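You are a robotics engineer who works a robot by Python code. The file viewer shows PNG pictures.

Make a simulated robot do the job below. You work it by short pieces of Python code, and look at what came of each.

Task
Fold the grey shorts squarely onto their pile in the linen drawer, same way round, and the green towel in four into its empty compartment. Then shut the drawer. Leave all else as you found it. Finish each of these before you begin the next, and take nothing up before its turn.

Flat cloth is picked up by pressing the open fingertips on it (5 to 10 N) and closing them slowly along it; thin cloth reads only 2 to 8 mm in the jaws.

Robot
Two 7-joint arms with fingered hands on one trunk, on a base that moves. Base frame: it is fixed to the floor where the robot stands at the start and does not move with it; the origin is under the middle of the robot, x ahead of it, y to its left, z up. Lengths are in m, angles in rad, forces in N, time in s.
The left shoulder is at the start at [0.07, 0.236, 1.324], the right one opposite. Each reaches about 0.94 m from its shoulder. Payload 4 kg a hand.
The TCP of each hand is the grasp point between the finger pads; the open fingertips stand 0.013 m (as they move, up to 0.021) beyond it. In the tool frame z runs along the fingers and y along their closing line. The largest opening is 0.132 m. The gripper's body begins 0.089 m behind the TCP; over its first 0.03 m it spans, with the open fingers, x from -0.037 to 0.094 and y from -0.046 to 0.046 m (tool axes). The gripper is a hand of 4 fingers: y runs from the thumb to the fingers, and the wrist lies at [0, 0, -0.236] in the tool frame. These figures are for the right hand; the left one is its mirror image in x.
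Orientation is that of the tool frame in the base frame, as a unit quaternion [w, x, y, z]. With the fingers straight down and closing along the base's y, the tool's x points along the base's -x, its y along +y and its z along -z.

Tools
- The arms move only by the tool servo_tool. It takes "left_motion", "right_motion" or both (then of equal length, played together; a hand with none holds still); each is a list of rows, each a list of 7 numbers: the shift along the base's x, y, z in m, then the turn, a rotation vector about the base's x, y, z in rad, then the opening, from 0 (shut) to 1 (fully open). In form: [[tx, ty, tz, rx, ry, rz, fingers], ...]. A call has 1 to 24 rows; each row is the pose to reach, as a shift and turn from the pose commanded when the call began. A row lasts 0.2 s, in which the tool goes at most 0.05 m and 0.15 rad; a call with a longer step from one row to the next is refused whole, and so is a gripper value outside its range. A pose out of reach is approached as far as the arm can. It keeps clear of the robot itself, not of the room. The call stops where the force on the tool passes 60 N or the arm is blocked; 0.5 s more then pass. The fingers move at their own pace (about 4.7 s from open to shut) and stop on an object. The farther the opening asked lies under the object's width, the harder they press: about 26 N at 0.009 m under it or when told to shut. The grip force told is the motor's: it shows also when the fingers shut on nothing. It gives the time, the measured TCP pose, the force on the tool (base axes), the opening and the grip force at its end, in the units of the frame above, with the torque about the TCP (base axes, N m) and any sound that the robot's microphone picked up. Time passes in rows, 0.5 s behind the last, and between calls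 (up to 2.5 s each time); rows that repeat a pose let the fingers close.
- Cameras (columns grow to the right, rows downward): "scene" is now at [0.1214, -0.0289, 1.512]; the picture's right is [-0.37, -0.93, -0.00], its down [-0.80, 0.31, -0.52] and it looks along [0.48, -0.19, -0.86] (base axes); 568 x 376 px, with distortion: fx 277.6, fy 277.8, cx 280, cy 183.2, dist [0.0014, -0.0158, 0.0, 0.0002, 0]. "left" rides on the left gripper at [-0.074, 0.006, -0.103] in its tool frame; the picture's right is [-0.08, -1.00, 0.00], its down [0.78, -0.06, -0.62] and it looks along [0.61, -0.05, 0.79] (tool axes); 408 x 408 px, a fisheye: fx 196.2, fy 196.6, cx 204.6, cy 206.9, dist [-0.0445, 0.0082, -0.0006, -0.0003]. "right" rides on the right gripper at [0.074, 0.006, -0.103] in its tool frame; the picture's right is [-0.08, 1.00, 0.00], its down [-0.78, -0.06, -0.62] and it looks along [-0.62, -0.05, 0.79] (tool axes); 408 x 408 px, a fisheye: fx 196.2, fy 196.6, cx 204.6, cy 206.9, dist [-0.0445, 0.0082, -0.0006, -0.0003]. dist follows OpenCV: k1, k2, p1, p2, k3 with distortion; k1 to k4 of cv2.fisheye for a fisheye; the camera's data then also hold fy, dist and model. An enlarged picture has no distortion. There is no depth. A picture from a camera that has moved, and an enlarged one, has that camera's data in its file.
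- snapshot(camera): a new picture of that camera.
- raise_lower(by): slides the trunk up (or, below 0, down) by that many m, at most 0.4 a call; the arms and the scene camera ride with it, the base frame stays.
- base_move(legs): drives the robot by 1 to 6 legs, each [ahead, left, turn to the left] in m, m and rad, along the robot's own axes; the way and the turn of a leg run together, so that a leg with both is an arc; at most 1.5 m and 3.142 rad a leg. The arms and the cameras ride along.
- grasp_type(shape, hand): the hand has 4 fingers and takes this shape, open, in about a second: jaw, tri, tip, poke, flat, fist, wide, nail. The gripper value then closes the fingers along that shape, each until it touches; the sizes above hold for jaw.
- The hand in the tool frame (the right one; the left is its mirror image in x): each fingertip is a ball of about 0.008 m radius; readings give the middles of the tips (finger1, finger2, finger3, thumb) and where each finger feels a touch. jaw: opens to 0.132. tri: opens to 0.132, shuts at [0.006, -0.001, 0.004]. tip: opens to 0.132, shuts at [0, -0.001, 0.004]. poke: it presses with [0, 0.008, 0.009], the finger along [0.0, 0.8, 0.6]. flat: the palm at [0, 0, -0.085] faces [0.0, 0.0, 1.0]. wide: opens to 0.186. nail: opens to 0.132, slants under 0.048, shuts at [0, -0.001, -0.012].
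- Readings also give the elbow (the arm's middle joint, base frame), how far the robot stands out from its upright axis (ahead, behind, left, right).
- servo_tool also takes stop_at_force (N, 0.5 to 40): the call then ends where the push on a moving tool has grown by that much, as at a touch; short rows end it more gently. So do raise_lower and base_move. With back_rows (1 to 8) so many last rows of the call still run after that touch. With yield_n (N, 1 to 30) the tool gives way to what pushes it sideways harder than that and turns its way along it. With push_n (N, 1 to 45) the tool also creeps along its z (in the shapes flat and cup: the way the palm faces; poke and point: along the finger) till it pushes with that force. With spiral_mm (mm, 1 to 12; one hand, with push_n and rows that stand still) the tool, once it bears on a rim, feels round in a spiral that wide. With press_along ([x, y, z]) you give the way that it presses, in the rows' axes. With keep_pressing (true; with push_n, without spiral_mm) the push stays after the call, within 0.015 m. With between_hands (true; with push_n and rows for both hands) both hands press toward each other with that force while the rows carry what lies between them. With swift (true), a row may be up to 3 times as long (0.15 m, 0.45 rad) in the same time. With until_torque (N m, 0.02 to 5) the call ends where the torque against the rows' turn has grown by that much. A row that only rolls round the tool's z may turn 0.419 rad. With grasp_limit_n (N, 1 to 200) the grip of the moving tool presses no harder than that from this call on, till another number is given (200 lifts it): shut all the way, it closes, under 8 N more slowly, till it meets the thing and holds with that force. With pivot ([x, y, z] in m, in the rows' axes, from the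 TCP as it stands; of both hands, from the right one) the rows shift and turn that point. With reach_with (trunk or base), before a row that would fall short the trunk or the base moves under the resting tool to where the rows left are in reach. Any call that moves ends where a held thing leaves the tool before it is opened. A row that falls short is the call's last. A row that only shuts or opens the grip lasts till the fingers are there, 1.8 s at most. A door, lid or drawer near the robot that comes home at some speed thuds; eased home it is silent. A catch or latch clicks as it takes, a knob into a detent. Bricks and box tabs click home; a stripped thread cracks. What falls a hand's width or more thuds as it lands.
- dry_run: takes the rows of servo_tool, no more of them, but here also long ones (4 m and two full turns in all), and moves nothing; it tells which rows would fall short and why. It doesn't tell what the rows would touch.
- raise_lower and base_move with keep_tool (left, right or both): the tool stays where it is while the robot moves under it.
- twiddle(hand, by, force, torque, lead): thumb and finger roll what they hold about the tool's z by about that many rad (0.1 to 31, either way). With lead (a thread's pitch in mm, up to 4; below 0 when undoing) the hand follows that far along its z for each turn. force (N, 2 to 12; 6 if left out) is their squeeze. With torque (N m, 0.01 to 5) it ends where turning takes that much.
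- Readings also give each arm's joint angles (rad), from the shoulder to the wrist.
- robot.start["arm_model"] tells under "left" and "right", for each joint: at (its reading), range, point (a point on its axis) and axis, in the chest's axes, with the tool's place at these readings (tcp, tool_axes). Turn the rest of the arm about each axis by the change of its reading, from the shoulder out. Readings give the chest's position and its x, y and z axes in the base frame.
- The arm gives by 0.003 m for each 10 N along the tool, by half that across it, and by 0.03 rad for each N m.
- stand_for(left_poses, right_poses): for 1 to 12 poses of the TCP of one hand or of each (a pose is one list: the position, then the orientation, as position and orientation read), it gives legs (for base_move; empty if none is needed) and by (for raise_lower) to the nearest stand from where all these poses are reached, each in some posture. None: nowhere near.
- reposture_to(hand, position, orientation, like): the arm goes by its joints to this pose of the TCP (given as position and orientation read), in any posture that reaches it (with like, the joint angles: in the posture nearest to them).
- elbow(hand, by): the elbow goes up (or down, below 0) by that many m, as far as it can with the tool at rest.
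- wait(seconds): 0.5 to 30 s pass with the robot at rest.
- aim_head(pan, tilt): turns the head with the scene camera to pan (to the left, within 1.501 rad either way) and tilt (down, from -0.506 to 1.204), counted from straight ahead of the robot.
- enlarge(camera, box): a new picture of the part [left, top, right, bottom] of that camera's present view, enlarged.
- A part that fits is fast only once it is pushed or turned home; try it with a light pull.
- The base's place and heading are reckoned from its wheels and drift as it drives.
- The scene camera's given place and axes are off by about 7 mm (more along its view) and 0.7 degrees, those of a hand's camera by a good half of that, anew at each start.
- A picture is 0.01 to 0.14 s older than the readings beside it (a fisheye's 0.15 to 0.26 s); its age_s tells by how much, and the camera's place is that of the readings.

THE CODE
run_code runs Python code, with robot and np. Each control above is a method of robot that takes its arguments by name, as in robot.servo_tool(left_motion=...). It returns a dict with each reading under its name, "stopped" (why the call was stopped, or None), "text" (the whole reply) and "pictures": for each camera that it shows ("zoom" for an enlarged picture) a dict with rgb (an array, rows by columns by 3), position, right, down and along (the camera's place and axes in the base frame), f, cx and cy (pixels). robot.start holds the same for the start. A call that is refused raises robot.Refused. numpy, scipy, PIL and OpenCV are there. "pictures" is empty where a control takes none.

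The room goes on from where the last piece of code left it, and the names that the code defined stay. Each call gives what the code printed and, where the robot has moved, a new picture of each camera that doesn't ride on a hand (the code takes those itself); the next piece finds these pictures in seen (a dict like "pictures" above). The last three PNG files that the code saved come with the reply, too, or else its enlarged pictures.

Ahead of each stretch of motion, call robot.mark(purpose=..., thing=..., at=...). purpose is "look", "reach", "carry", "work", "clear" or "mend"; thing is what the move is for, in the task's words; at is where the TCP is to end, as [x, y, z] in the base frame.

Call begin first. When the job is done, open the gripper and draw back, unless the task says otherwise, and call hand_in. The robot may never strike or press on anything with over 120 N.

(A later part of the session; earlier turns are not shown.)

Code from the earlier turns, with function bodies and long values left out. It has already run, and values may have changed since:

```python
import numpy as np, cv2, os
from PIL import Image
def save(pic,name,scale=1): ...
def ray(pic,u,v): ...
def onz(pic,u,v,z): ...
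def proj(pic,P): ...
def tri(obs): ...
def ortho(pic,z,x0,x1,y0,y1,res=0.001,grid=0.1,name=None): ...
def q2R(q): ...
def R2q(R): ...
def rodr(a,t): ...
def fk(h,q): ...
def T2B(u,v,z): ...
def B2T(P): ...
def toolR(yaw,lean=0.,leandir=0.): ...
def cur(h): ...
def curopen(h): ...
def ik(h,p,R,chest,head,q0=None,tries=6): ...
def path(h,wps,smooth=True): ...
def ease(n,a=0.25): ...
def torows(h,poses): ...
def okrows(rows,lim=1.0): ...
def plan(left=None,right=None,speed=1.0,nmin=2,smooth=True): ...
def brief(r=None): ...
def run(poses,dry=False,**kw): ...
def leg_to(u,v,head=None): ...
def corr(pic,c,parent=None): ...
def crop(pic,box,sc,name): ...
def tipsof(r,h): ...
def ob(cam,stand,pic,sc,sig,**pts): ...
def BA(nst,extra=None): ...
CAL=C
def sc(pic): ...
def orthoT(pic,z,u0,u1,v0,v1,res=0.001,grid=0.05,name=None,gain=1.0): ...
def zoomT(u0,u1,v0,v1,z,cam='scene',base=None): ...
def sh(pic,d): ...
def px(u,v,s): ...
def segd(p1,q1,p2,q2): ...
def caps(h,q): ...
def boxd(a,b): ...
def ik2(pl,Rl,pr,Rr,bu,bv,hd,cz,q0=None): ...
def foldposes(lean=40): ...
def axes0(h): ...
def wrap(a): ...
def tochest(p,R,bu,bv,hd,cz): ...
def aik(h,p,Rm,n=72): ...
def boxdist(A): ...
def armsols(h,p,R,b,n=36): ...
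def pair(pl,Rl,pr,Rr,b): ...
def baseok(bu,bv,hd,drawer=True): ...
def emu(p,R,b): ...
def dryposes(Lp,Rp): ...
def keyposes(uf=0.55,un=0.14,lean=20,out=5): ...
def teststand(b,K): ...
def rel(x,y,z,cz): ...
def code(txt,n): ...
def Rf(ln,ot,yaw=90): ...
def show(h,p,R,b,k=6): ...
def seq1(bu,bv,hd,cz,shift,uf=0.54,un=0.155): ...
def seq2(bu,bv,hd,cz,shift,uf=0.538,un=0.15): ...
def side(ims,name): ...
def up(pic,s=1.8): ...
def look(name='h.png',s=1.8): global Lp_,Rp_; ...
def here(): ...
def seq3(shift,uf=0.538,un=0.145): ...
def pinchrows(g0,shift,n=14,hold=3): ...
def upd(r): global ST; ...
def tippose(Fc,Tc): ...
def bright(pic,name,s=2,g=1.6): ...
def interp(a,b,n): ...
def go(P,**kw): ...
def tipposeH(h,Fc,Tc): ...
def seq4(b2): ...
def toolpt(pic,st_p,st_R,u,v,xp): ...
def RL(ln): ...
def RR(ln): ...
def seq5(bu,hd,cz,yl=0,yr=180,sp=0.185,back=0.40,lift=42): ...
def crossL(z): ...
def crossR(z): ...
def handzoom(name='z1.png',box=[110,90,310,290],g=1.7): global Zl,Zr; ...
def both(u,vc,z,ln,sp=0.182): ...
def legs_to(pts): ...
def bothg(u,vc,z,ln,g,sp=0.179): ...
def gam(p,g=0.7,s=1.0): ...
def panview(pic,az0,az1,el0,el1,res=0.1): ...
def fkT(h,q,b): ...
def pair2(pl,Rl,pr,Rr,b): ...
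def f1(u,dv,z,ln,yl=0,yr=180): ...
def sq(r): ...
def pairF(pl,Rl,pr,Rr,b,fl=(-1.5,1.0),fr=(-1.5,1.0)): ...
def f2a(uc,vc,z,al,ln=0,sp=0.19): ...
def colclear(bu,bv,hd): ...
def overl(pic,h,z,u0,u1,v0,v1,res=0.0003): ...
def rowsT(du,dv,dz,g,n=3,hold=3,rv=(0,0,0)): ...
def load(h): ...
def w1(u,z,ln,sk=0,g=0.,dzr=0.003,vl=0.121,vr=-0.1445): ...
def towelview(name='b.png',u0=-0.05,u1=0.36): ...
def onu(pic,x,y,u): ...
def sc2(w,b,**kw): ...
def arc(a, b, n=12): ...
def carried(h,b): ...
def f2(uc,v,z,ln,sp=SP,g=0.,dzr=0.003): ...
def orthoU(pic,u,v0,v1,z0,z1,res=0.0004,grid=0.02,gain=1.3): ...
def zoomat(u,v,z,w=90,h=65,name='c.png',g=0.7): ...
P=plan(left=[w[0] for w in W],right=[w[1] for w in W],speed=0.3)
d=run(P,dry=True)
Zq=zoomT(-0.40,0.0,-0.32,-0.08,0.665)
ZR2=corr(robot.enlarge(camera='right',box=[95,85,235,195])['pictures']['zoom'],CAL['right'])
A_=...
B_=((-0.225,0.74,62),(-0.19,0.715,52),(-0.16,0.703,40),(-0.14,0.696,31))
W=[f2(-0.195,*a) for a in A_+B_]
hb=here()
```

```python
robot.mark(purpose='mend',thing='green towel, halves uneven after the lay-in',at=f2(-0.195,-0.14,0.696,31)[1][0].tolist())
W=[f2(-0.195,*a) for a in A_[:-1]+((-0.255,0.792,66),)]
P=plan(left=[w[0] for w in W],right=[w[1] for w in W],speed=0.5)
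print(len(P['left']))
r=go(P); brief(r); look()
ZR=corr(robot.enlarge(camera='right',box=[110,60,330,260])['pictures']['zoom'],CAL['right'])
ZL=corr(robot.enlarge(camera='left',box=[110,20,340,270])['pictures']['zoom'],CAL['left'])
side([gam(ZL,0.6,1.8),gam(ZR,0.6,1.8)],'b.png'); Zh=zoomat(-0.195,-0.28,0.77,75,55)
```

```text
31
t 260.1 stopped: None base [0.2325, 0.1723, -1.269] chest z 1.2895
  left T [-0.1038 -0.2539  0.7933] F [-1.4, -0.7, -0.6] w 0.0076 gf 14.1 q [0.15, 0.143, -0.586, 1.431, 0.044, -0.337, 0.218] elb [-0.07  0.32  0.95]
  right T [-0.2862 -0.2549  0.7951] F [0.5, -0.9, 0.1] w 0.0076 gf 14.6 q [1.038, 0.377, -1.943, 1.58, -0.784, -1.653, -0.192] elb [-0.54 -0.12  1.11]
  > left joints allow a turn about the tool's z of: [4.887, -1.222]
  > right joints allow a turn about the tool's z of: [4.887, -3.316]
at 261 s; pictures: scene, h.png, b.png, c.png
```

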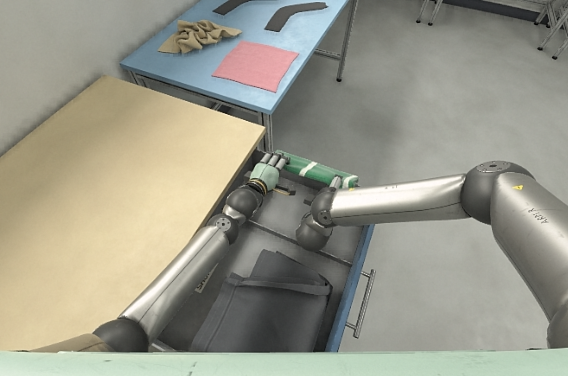

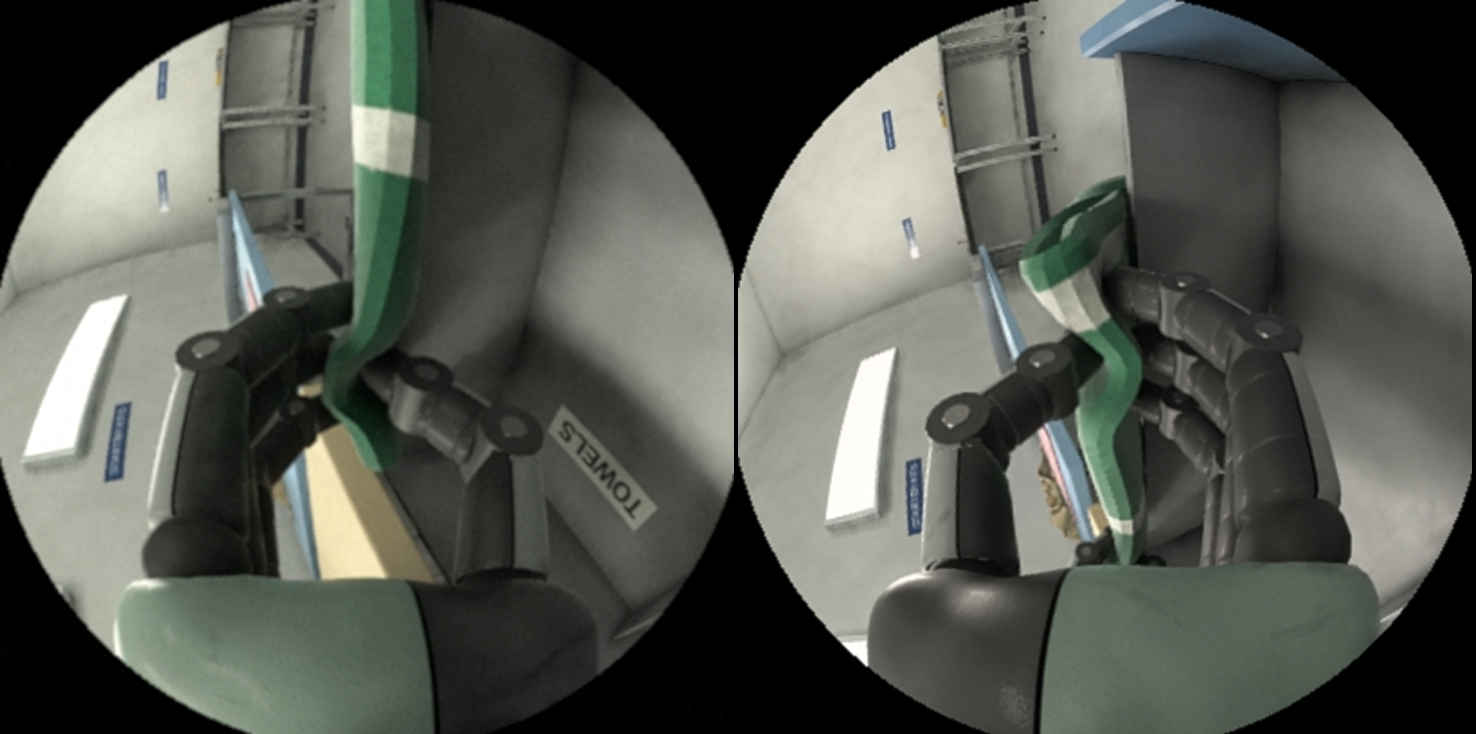

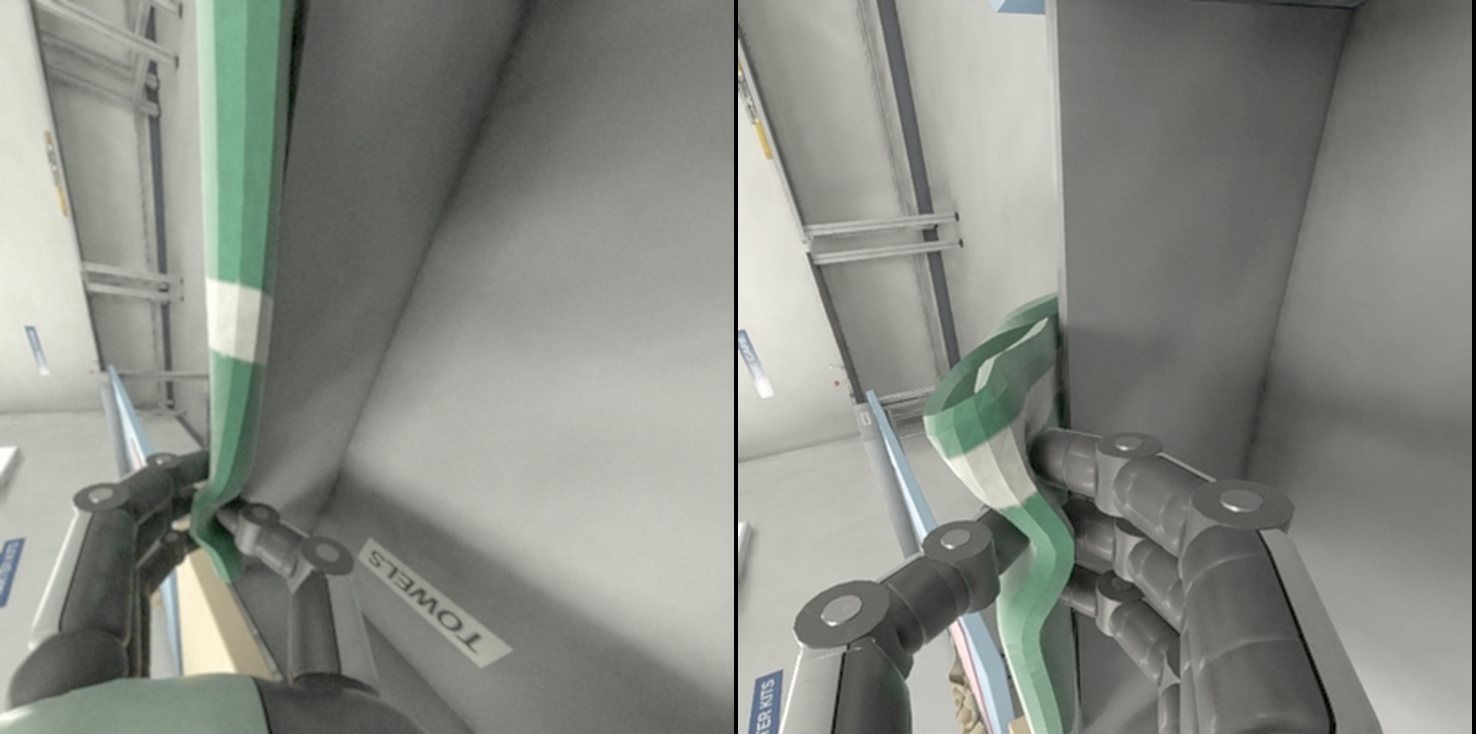

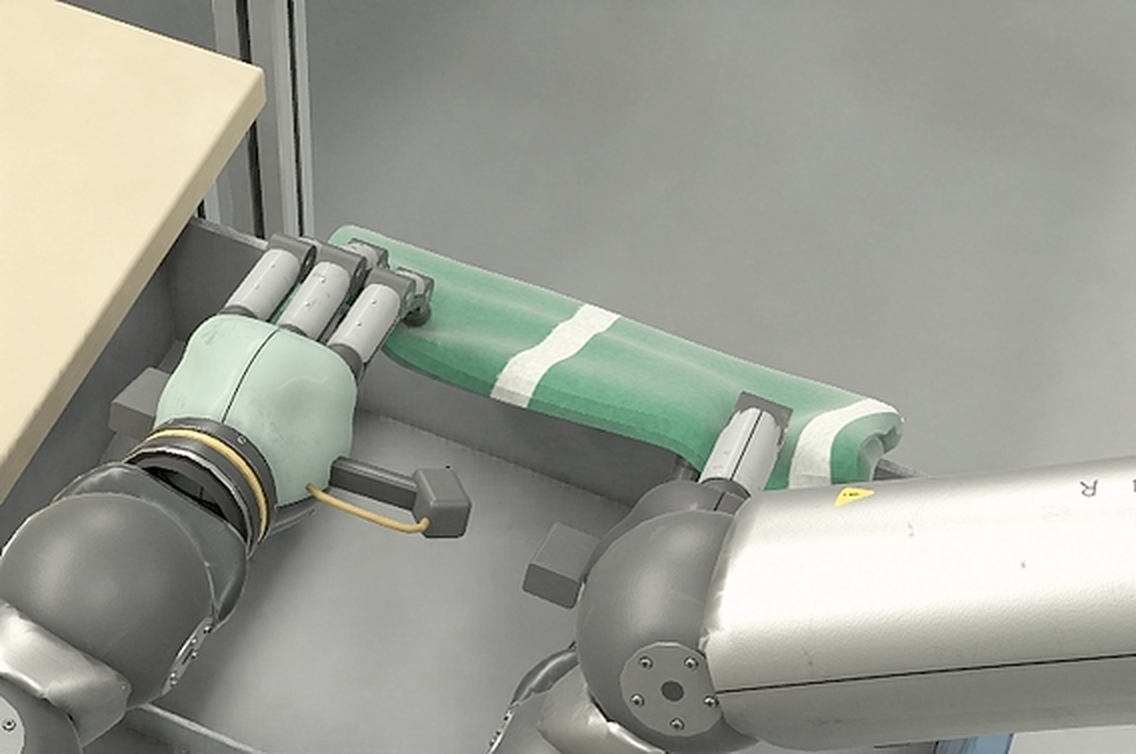

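```python
W=[f2(-0.195,*a) for a in ((-0.228,0.755,60),(-0.195,0.72,50),(-0.165,0.703,40),(-0.147,0.697,32))]
P=plan(left=[w[0] for w in W],right=[w[1] for w in W],speed=0.45)
r=go(P); brief(r); look()
ZR=corr(robot.enlarge(camera='right',box=[80,70,260,230])['pictures']['zoom'],CAL['right'])
ZL=corr(robot.enlarge(camera='left',box=[70,20,300,270])['pictures']['zoom'],CAL['left'])
side([gam(ZL,0.6,1.8),gam(ZR,0.6,1.8)],'b.png'); Zh=zoomat(-0.195,-0.2,0.67,75,55)
```

```text
t 263.4 stopped: None base [0.2325, 0.1723, -1.269] chest z 1.2897
  left T [-0.1034 -0.1468  0.6969] F [-1.6, -0.3, -0.7] w 0.0072 gf 14.2 q [0.103, 0.154, -0.501, 1.508, -0.227, -0.949, 0.332] elb [-0.08  0.33  0.95]
  right T [-0.2868 -0.1463  0.7001] F [0.9, -0.6, -0.1] w 0.008 gf 14.5 q [0.764, 0.44, -1.548, 1.611, -0.997, -1.278, -0.302] elb [-0.58 -0.08  1.05]
  > left joints allow a turn about the tool's z of: [5.411, -1.047]
  > right joints allow a turn about the tool's z of: [6.283, -3.665]
at 264 s; pictures: scene, h.png, b.png, c.png
```

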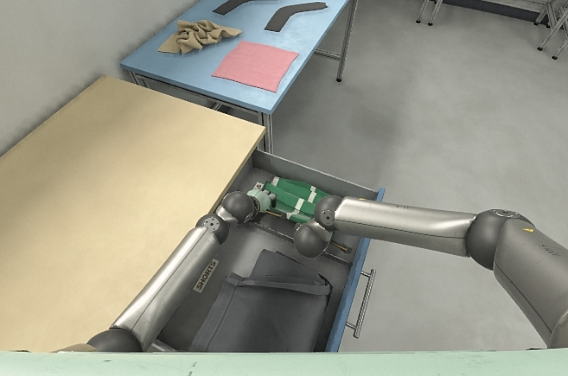

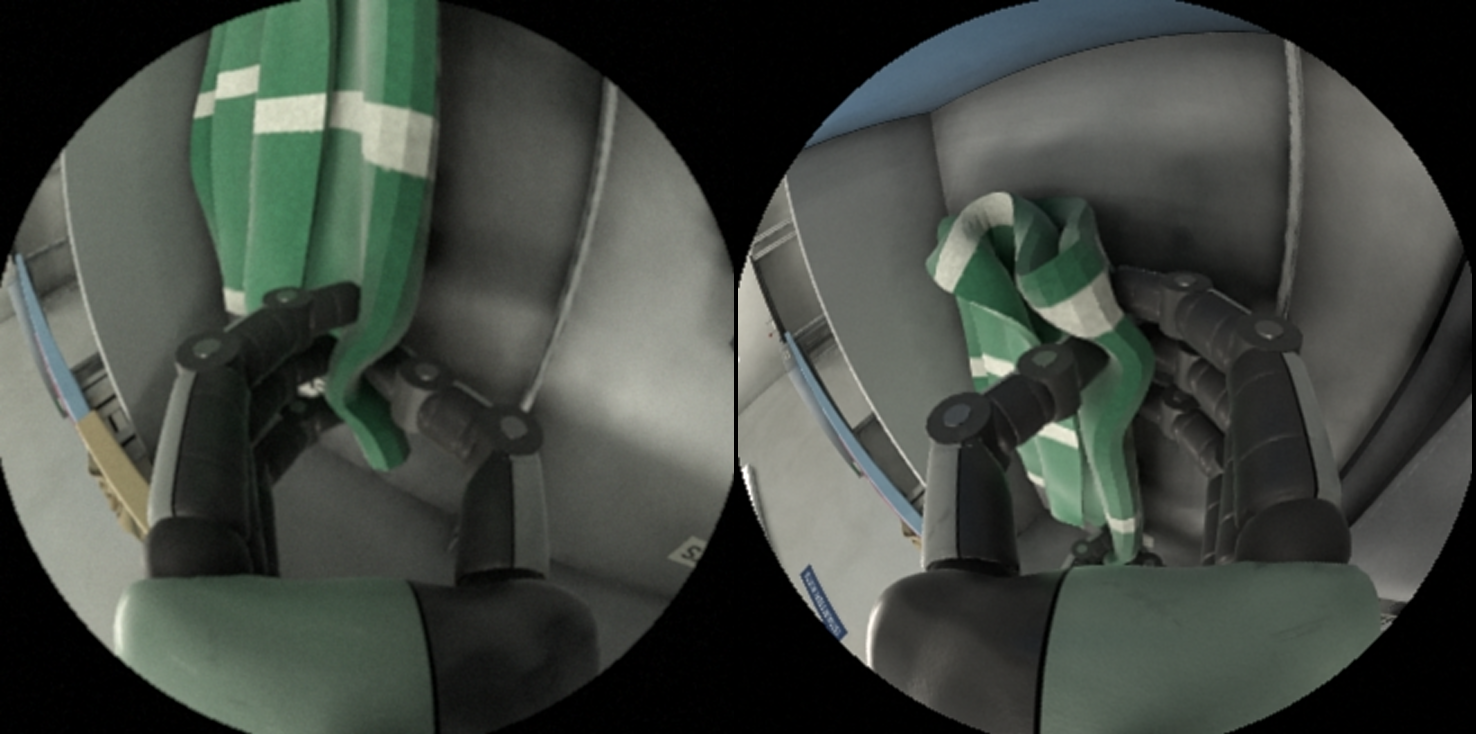

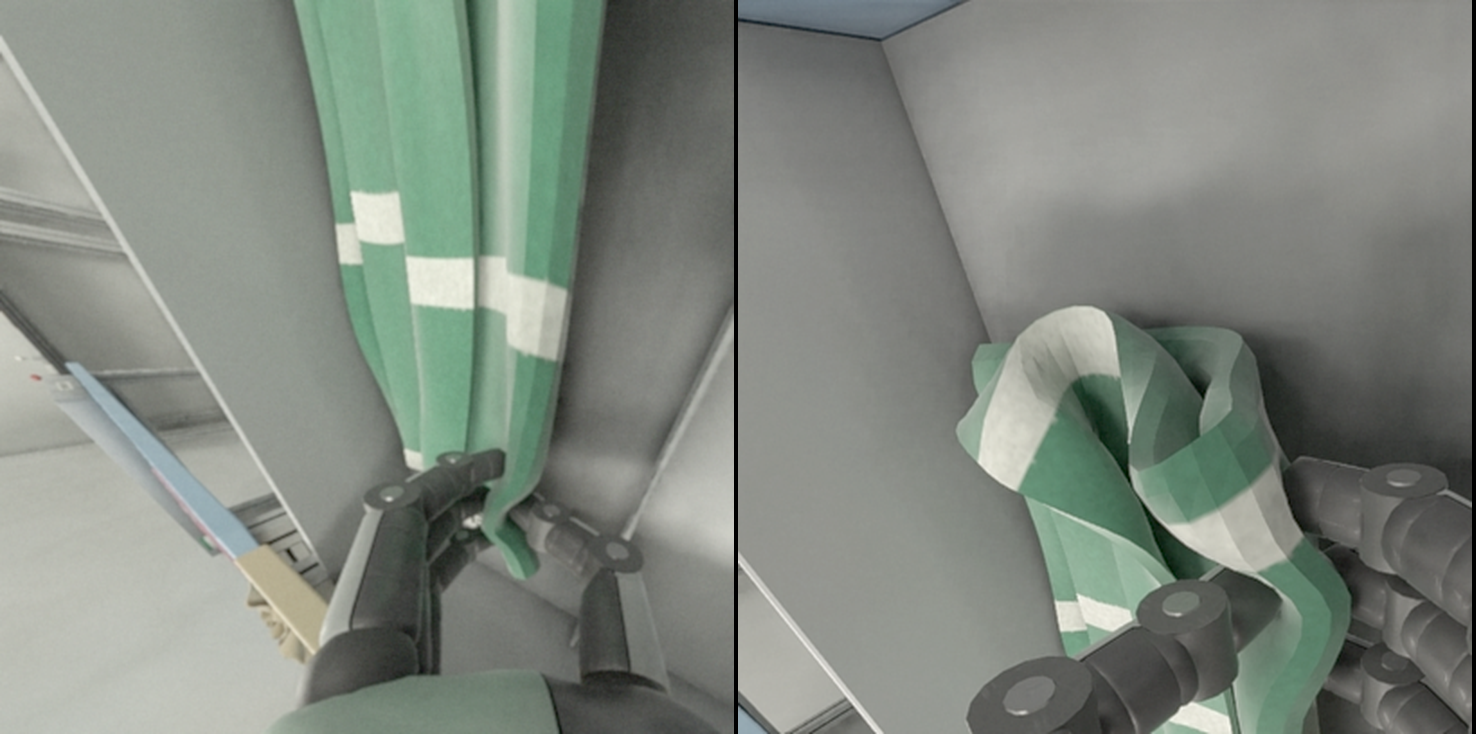

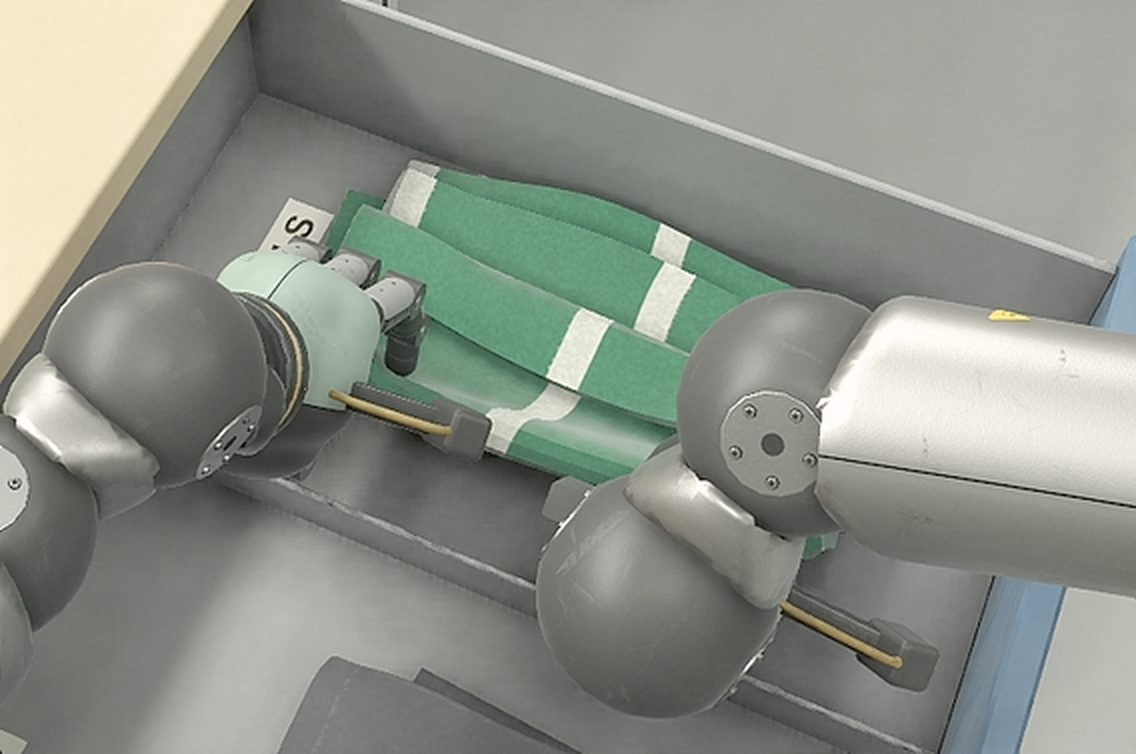

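```python
W=[f2(-0.195,*a) for a in ((-0.165,0.75,42),(-0.19,0.81,58),(-0.215,0.86,72))]
P=plan(left=[w[0] for w in W],right=[w[1] for w in W],speed=0.6)
d=run(P,dry=True)
if 'every row' in d['text']:
    r=go(P); brief(r); look()
    ZR=corr(robot.enlarge(camera='right',box=[160,60,380,260])['pictures']['zoom'],CAL['right'])
    ZL=corr(robot.enlarge(camera='left',box=[190,30,380,280])['pictures']['zoom'],CAL['left'])
    side([gam(ZL,0.6,1.8),gam(ZR,0.6,1.8)],'b.png'); Zh=zoomat(-0.195,-0.22,0.78,75,55)
```

```text
10 rows; dry: every row is in reach
left fingertips at the last pose, as now bent (base frame): [[0.406, -0.415, 0.868], [0.428, -0.422, 0.874], [0.451, -0.42, 0.866], [0.429, -0.411, 0.853]]
right fingertips at the last pose, as now bent (base frame): [[0.226, -0.383, 0.854], [0.249, -0.386, 0.847], [0.271, -0.39, 0.853], [0.248, -0.389, 0.871]]
t 266.2 stopped: None base [0.2325, 0.1723, -1.269] chest z 1.2897
  left T [-0.1041 -0.2153  0.8602] F [-1.5, -0.3, -0.8] w 0.0076 gf 14.3 q [0.026, 0.225, -0.56, 1.721, 0.065, -0.393, 0.206] elb [-0.07  0.37  0.95]
  right T [-0.2865 -0.2151  0.8627] F [0.8, -0.2, -0.1] w 0.0076 gf 13.7 q [0.805, 0.433, -1.571, 1.759, -1.105, -2.004, -0.18] elb [-0.57 -0.09  1.06]
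  > left joints allow a turn about the tool's z of: [4.538, -1.571]
  > right joints allow a turn about the tool's z of: [4.189, -2.793]
at 267 s; pictures: scene, h.png, b.png, c.png
```

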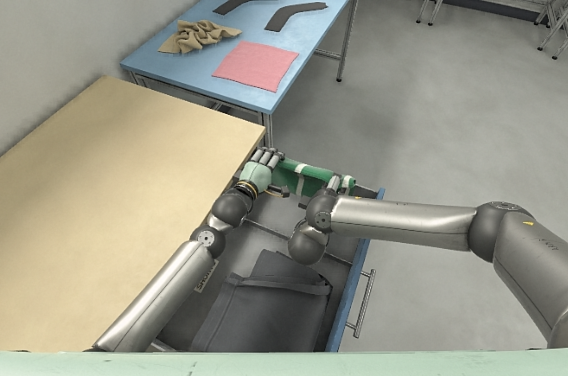

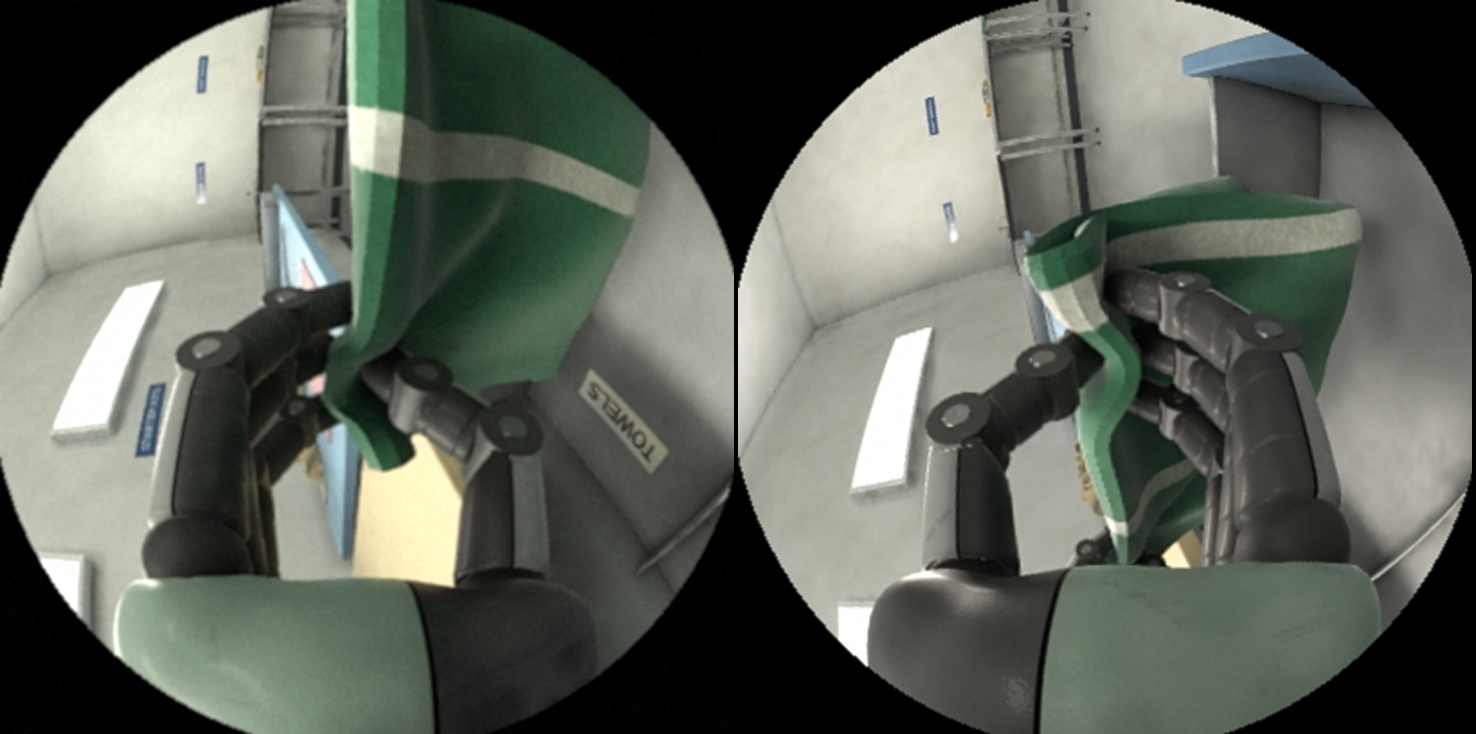

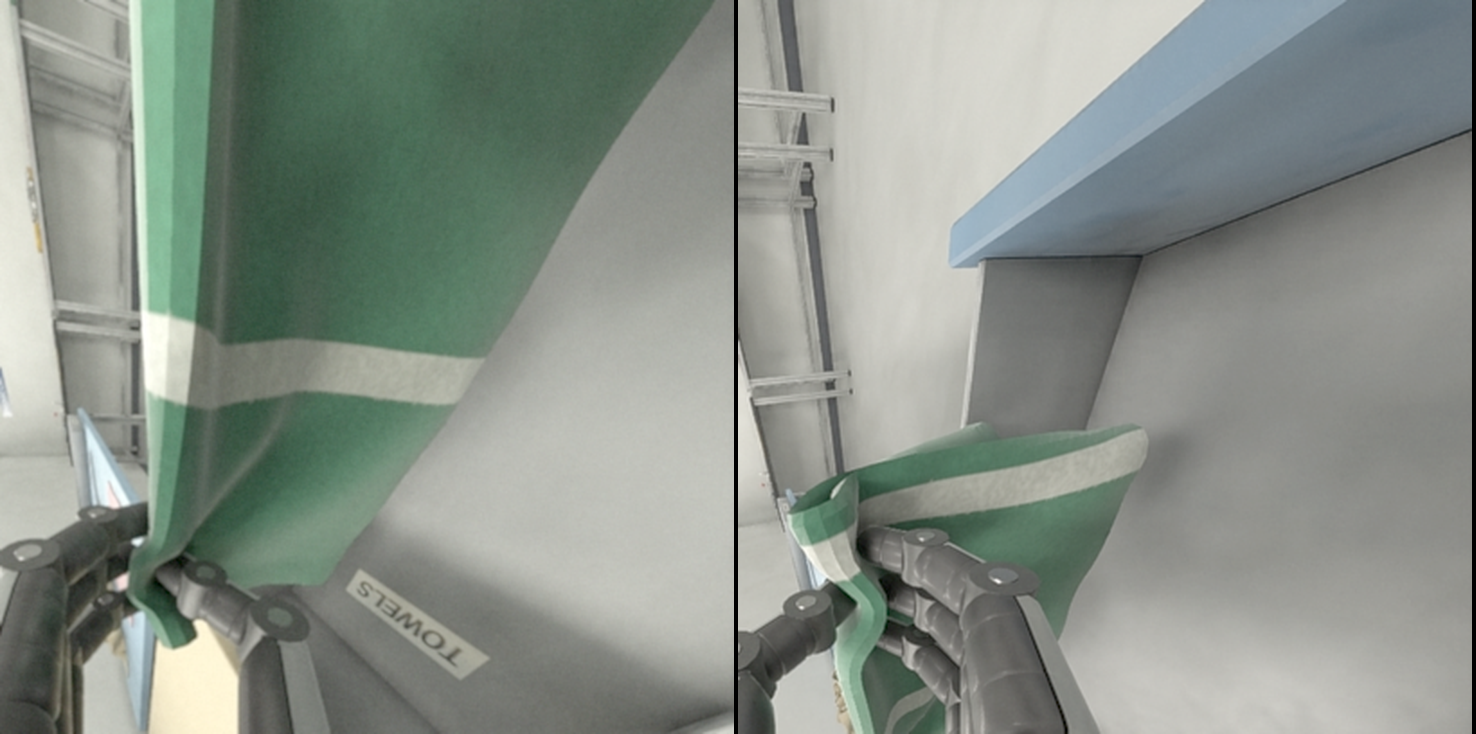

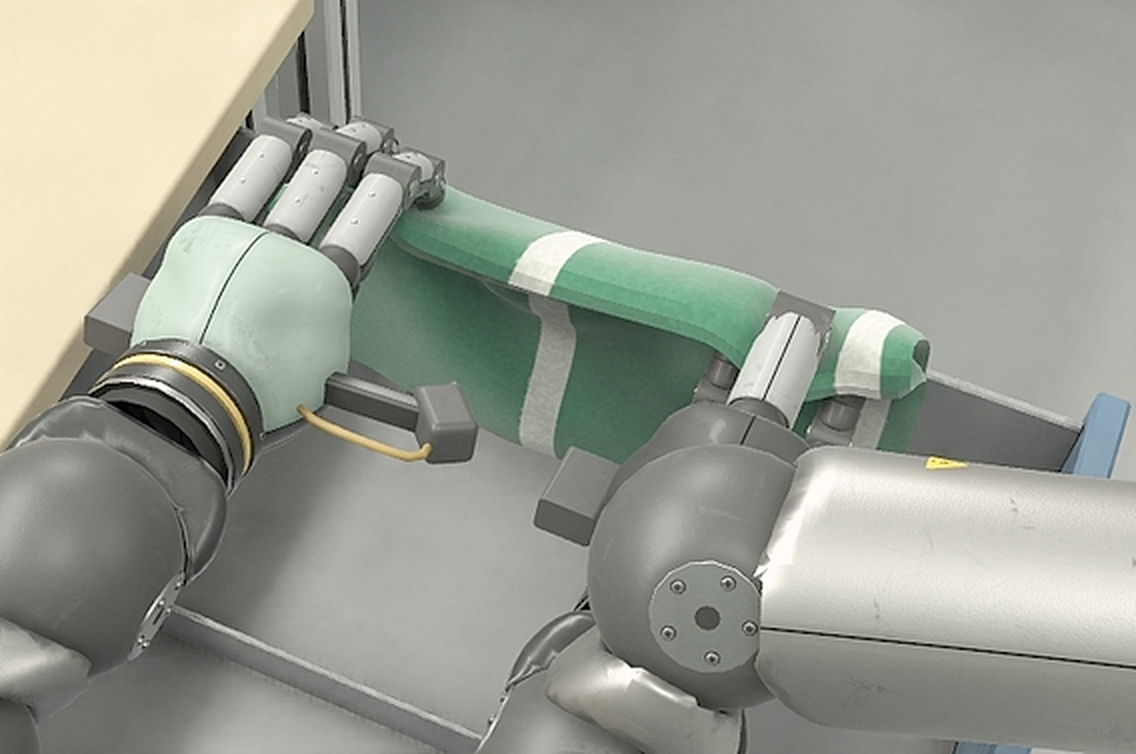

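```python
P_,e=tri([(Zh,*px(521,445,2)),(ZL,*px(455,404,1.8))]); print('stripe low',B2T(P_),e)
P_,e=tri([(Zh,*px(555,456,2)),(ZL,*px(484,359,1.8))]); print('stripe low',B2T(P_),e)
def atlen(pic,c,tip,L):
    o,d=ray(pic,*px(*c,1.8)); ts=np.linspace(0.1,0.35,251); Q=np.array([B2T(o+d*t) for t in ts]); e=np.hypot(Q[:,1]-tip[0],Q[:,2]-tip[1]); i=np.where(e>L)[0][0]; return Q[i]
for L in (0.125,0.135,0.145):
    print(L,'inner near',atlen(ZR,(1145-738,445),(-0.22,0.861),L).round(3),'outer near',atlen(ZR,(982-738,424),(-0.22,0.861),L).round(3),'far',atlen(ZL,(326,584),(-0.22,0.859),L).round(3))
```

```text
stripe low [-0.1822 -0.1974  0.7472] [0.0012, 0.0012]
stripe low [-0.1968 -0.2021  0.7396] [0.0018, 0.0018]
0.125 inner near [-0.332 -0.209  0.736] outer near [-0.338 -0.289  0.757] far [-0.072 -0.212  0.734]
0.135 inner near [-0.33  -0.215  0.726] outer near [-0.336 -0.298  0.75 ] far [-0.065 -0.218  0.724]
0.145 inner near [-0.328 -0.221  0.716] outer near [-0.335 -0.307  0.744] far [-0.058 -0.223  0.714]
at 267 s; pictures: none, as the robot has not moved
```

```python
W=[f2(-0.195,*a) for a in ((-0.213,0.832,72),(-0.24,0.812,72),(-0.266,0.803,72))]
P=plan(left=[w[0] for w in W],right=[w[1] for w in W],speed=0.35)
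W2=[f2(-0.195,*a) for a in ((-0.252,0.786,72),(-0.195,0.775,70),(-0.162,0.754,60),(-0.135,0.727,46),(-0.118,0.712,35))]
print(dryposes([w[0][:2] for w in W+W2],[w[1][:2] for w in W+W2]))
r=go(P); brief(r); look()
ZR=corr(robot.enlarge(camera='right',box=[160,60,380,260])['pictures']['zoom'],CAL['right'])
ZL=corr(robot.enlarge(camera='left',box=[190,30,380,280])['pictures']['zoom'],CAL['left'])
side([gam(ZL,0.6,1.8),gam(ZR,0.6,1.8)],'b.png'); Zh=zoomat(-0.195,-0.24,0.73,75,55)
```

```text
every row is in reach
t 269.4 stopped: None base [0.2325, 0.1723, -1.269] chest z 1.2897
  left T [-0.1036 -0.2659  0.803 ] F [-1.6, -0.3, -0.7] w 0.0076 gf 14.1 q [0.155, 0.12, -0.576, 1.375, 0.063, -0.192, 0.201] elb [-0.08  0.31  0.95]
  right T [-0.2864 -0.2671  0.8064] F [1.1, -0.4, -0.2] w 0.0076 gf 14.2 q [1.002, 0.307, -1.899, 1.463, -1.141, -1.745, 0.129] elb [-0.51 -0.11  1.1 ]
  > left joints allow a turn about the tool's z of: [4.712, -1.222]
  > right joints allow a turn about the tool's z of: [4.538, -3.316]
at 270 s; pictures: scene, h.png, b.png, c.png
```

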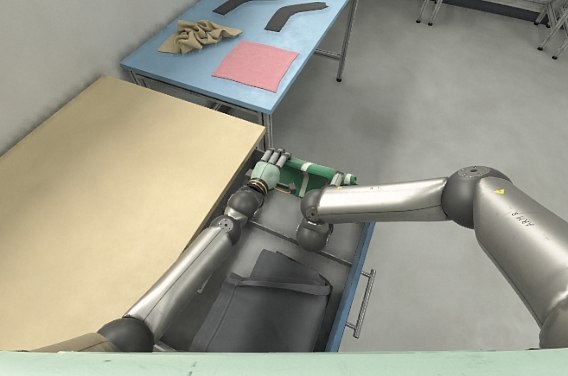

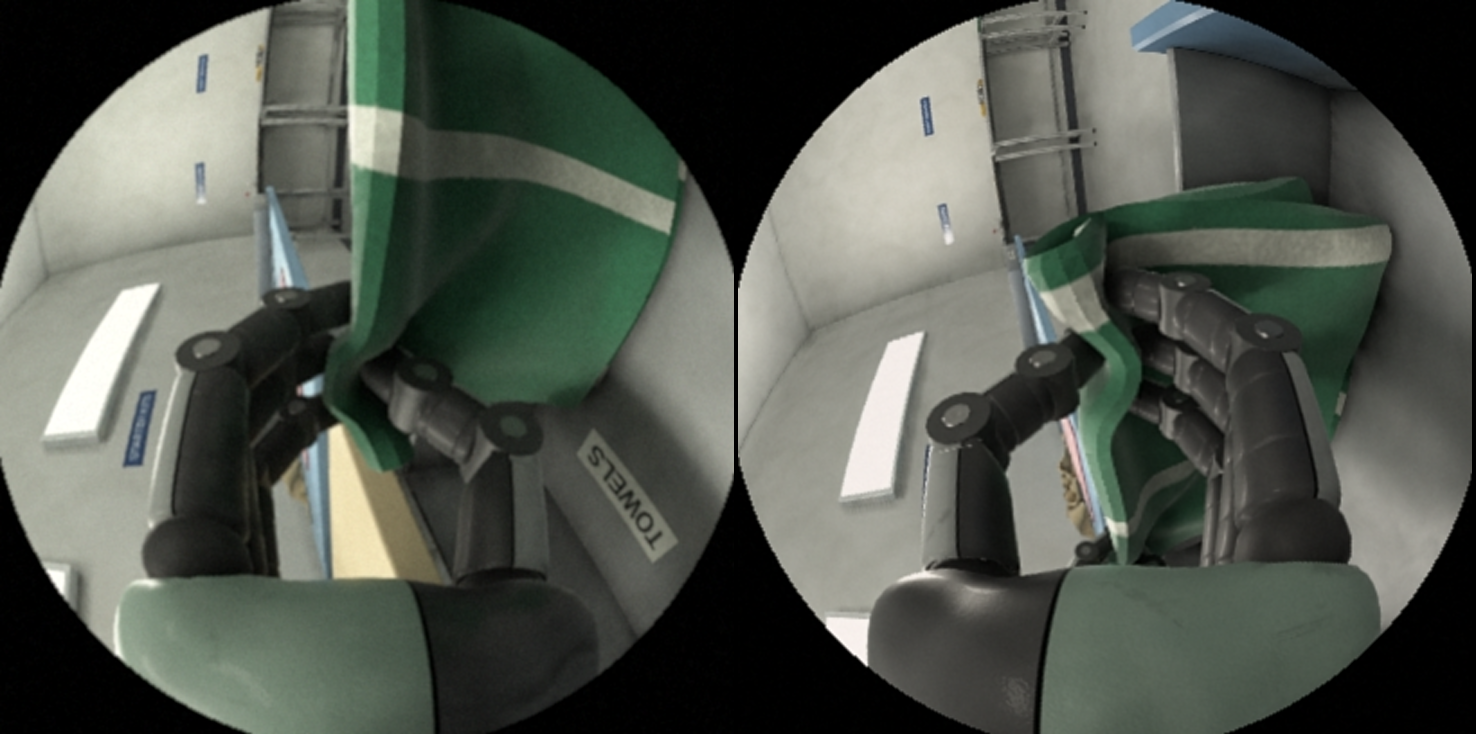

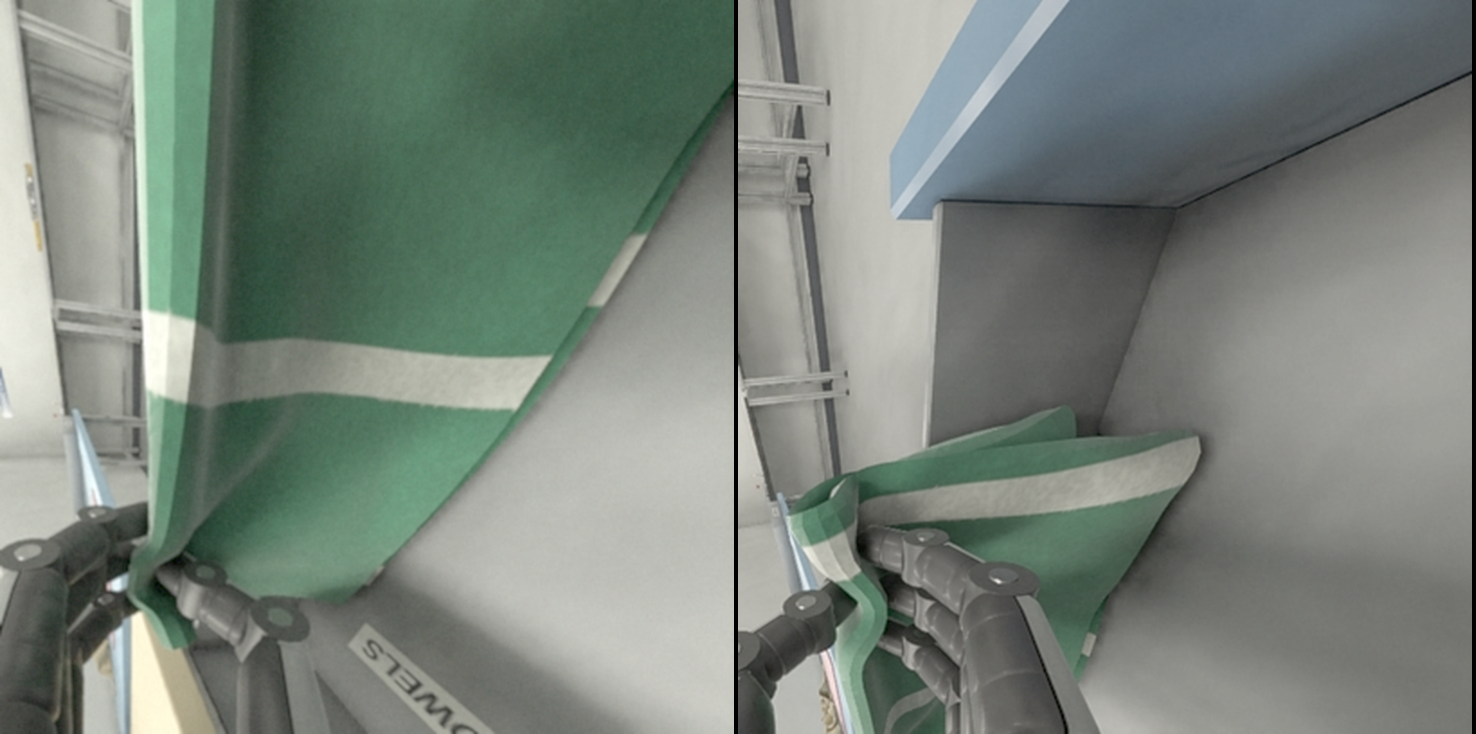

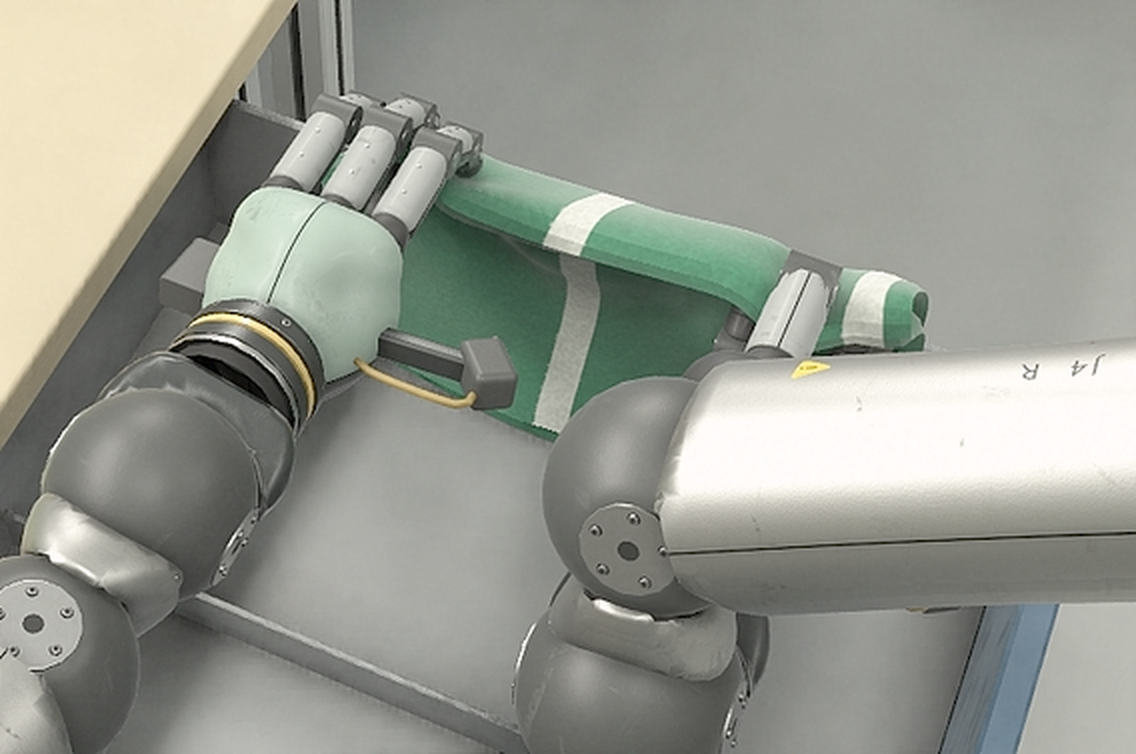

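```python
P_,e=tri([(Zh,*px(533,424,2)),(ZL,*px(515,409,1.8))]); print('stripe low',B2T(P_),e)
for nm,pic,c in (('stripe',ZL,(533,383)),('inner layer',ZL,(620,272)),('far',ZL,(352,597)),('near',ZR,(1198-738,447)),('outer near',ZR,(1068-738,412))):
    print(nm,[B2T(onz(pic,*px(*c,1.8),z)).round(3).tolist() for z in (0.655,0.67,0.685)])
```

```text
stripe low [-0.1827 -0.2257  0.7016] [0.0002, 0.0002]
stripe [[-0.191, -0.247, 0.655], [-0.191, -0.24, 0.67], [-0.19, -0.234, 0.685]]
inner layer [[-0.222, -0.246, 0.655], [-0.219, -0.24, 0.67], [-0.216, -0.233, 0.685]]
far [[-0.062, -0.256, 0.655], [-0.072, -0.249, 0.67], [-0.082, -0.242, 0.685]]
near [[-0.33, -0.255, 0.655], [-0.333, -0.248, 0.67], [-0.335, -0.24, 0.685]]
outer near [[-0.341, -0.324, 0.655], [-0.343, -0.311, 0.67], [-0.344, -0.298, 0.685]]
at 270 s; pictures: none, as the robot has not moved
```

```python
W2=[f2(-0.195,*a) for a in ((-0.247,0.792,72),(-0.225,0.783,72),(-0.187,0.772,69),(-0.157,0.751,60),(-0.132,0.727,46),(-0.115,0.713,35))]
P=plan(left=[w[0] for w in W2],right=[w[1] for w in W2],speed=0.35)
r=go(P); brief(r); look()
ZR=corr(robot.enlarge(camera='right',box=[80,70,260,230])['pictures']['zoom'],CAL['right'])
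ZL=corr(robot.enlarge(camera='left',box=[70,20,300,270])['pictures']['zoom'],CAL['left'])
side([gam(ZL,0.6,1.8),gam(ZR,0.6,1.8)],'b.png'); Zh=zoomat(-0.195,-0.18,0.67,75,55)
```

```text
t 274.6 stopped: None base [0.2324, 0.1723, -1.269] chest z 1.2901
  left T [-0.1029 -0.1152  0.7135] F [-1.6, -0.3, -0.5] w 0.0072 gf 14.3 q [0.003, 0.234, -0.511, 1.663, -0.201, -0.923, 0.353] elb [-0.06  0.38  0.95]
  right T [-0.2865 -0.1134  0.7154] F [1.3, -0.5, -0.1] w 0.0076 gf 13.9 q [0.668, 0.398, -1.466, 1.669, -1.203, -1.45, -0.138] elb [-0.57 -0.06  1.03]
  > left joints allow a turn about the tool's z of: [5.236, -1.047]
  > right joints allow a turn about the tool's z of: [6.283, -3.84]
at 275 s; pictures: scene, h.png, b.png, c.png
```

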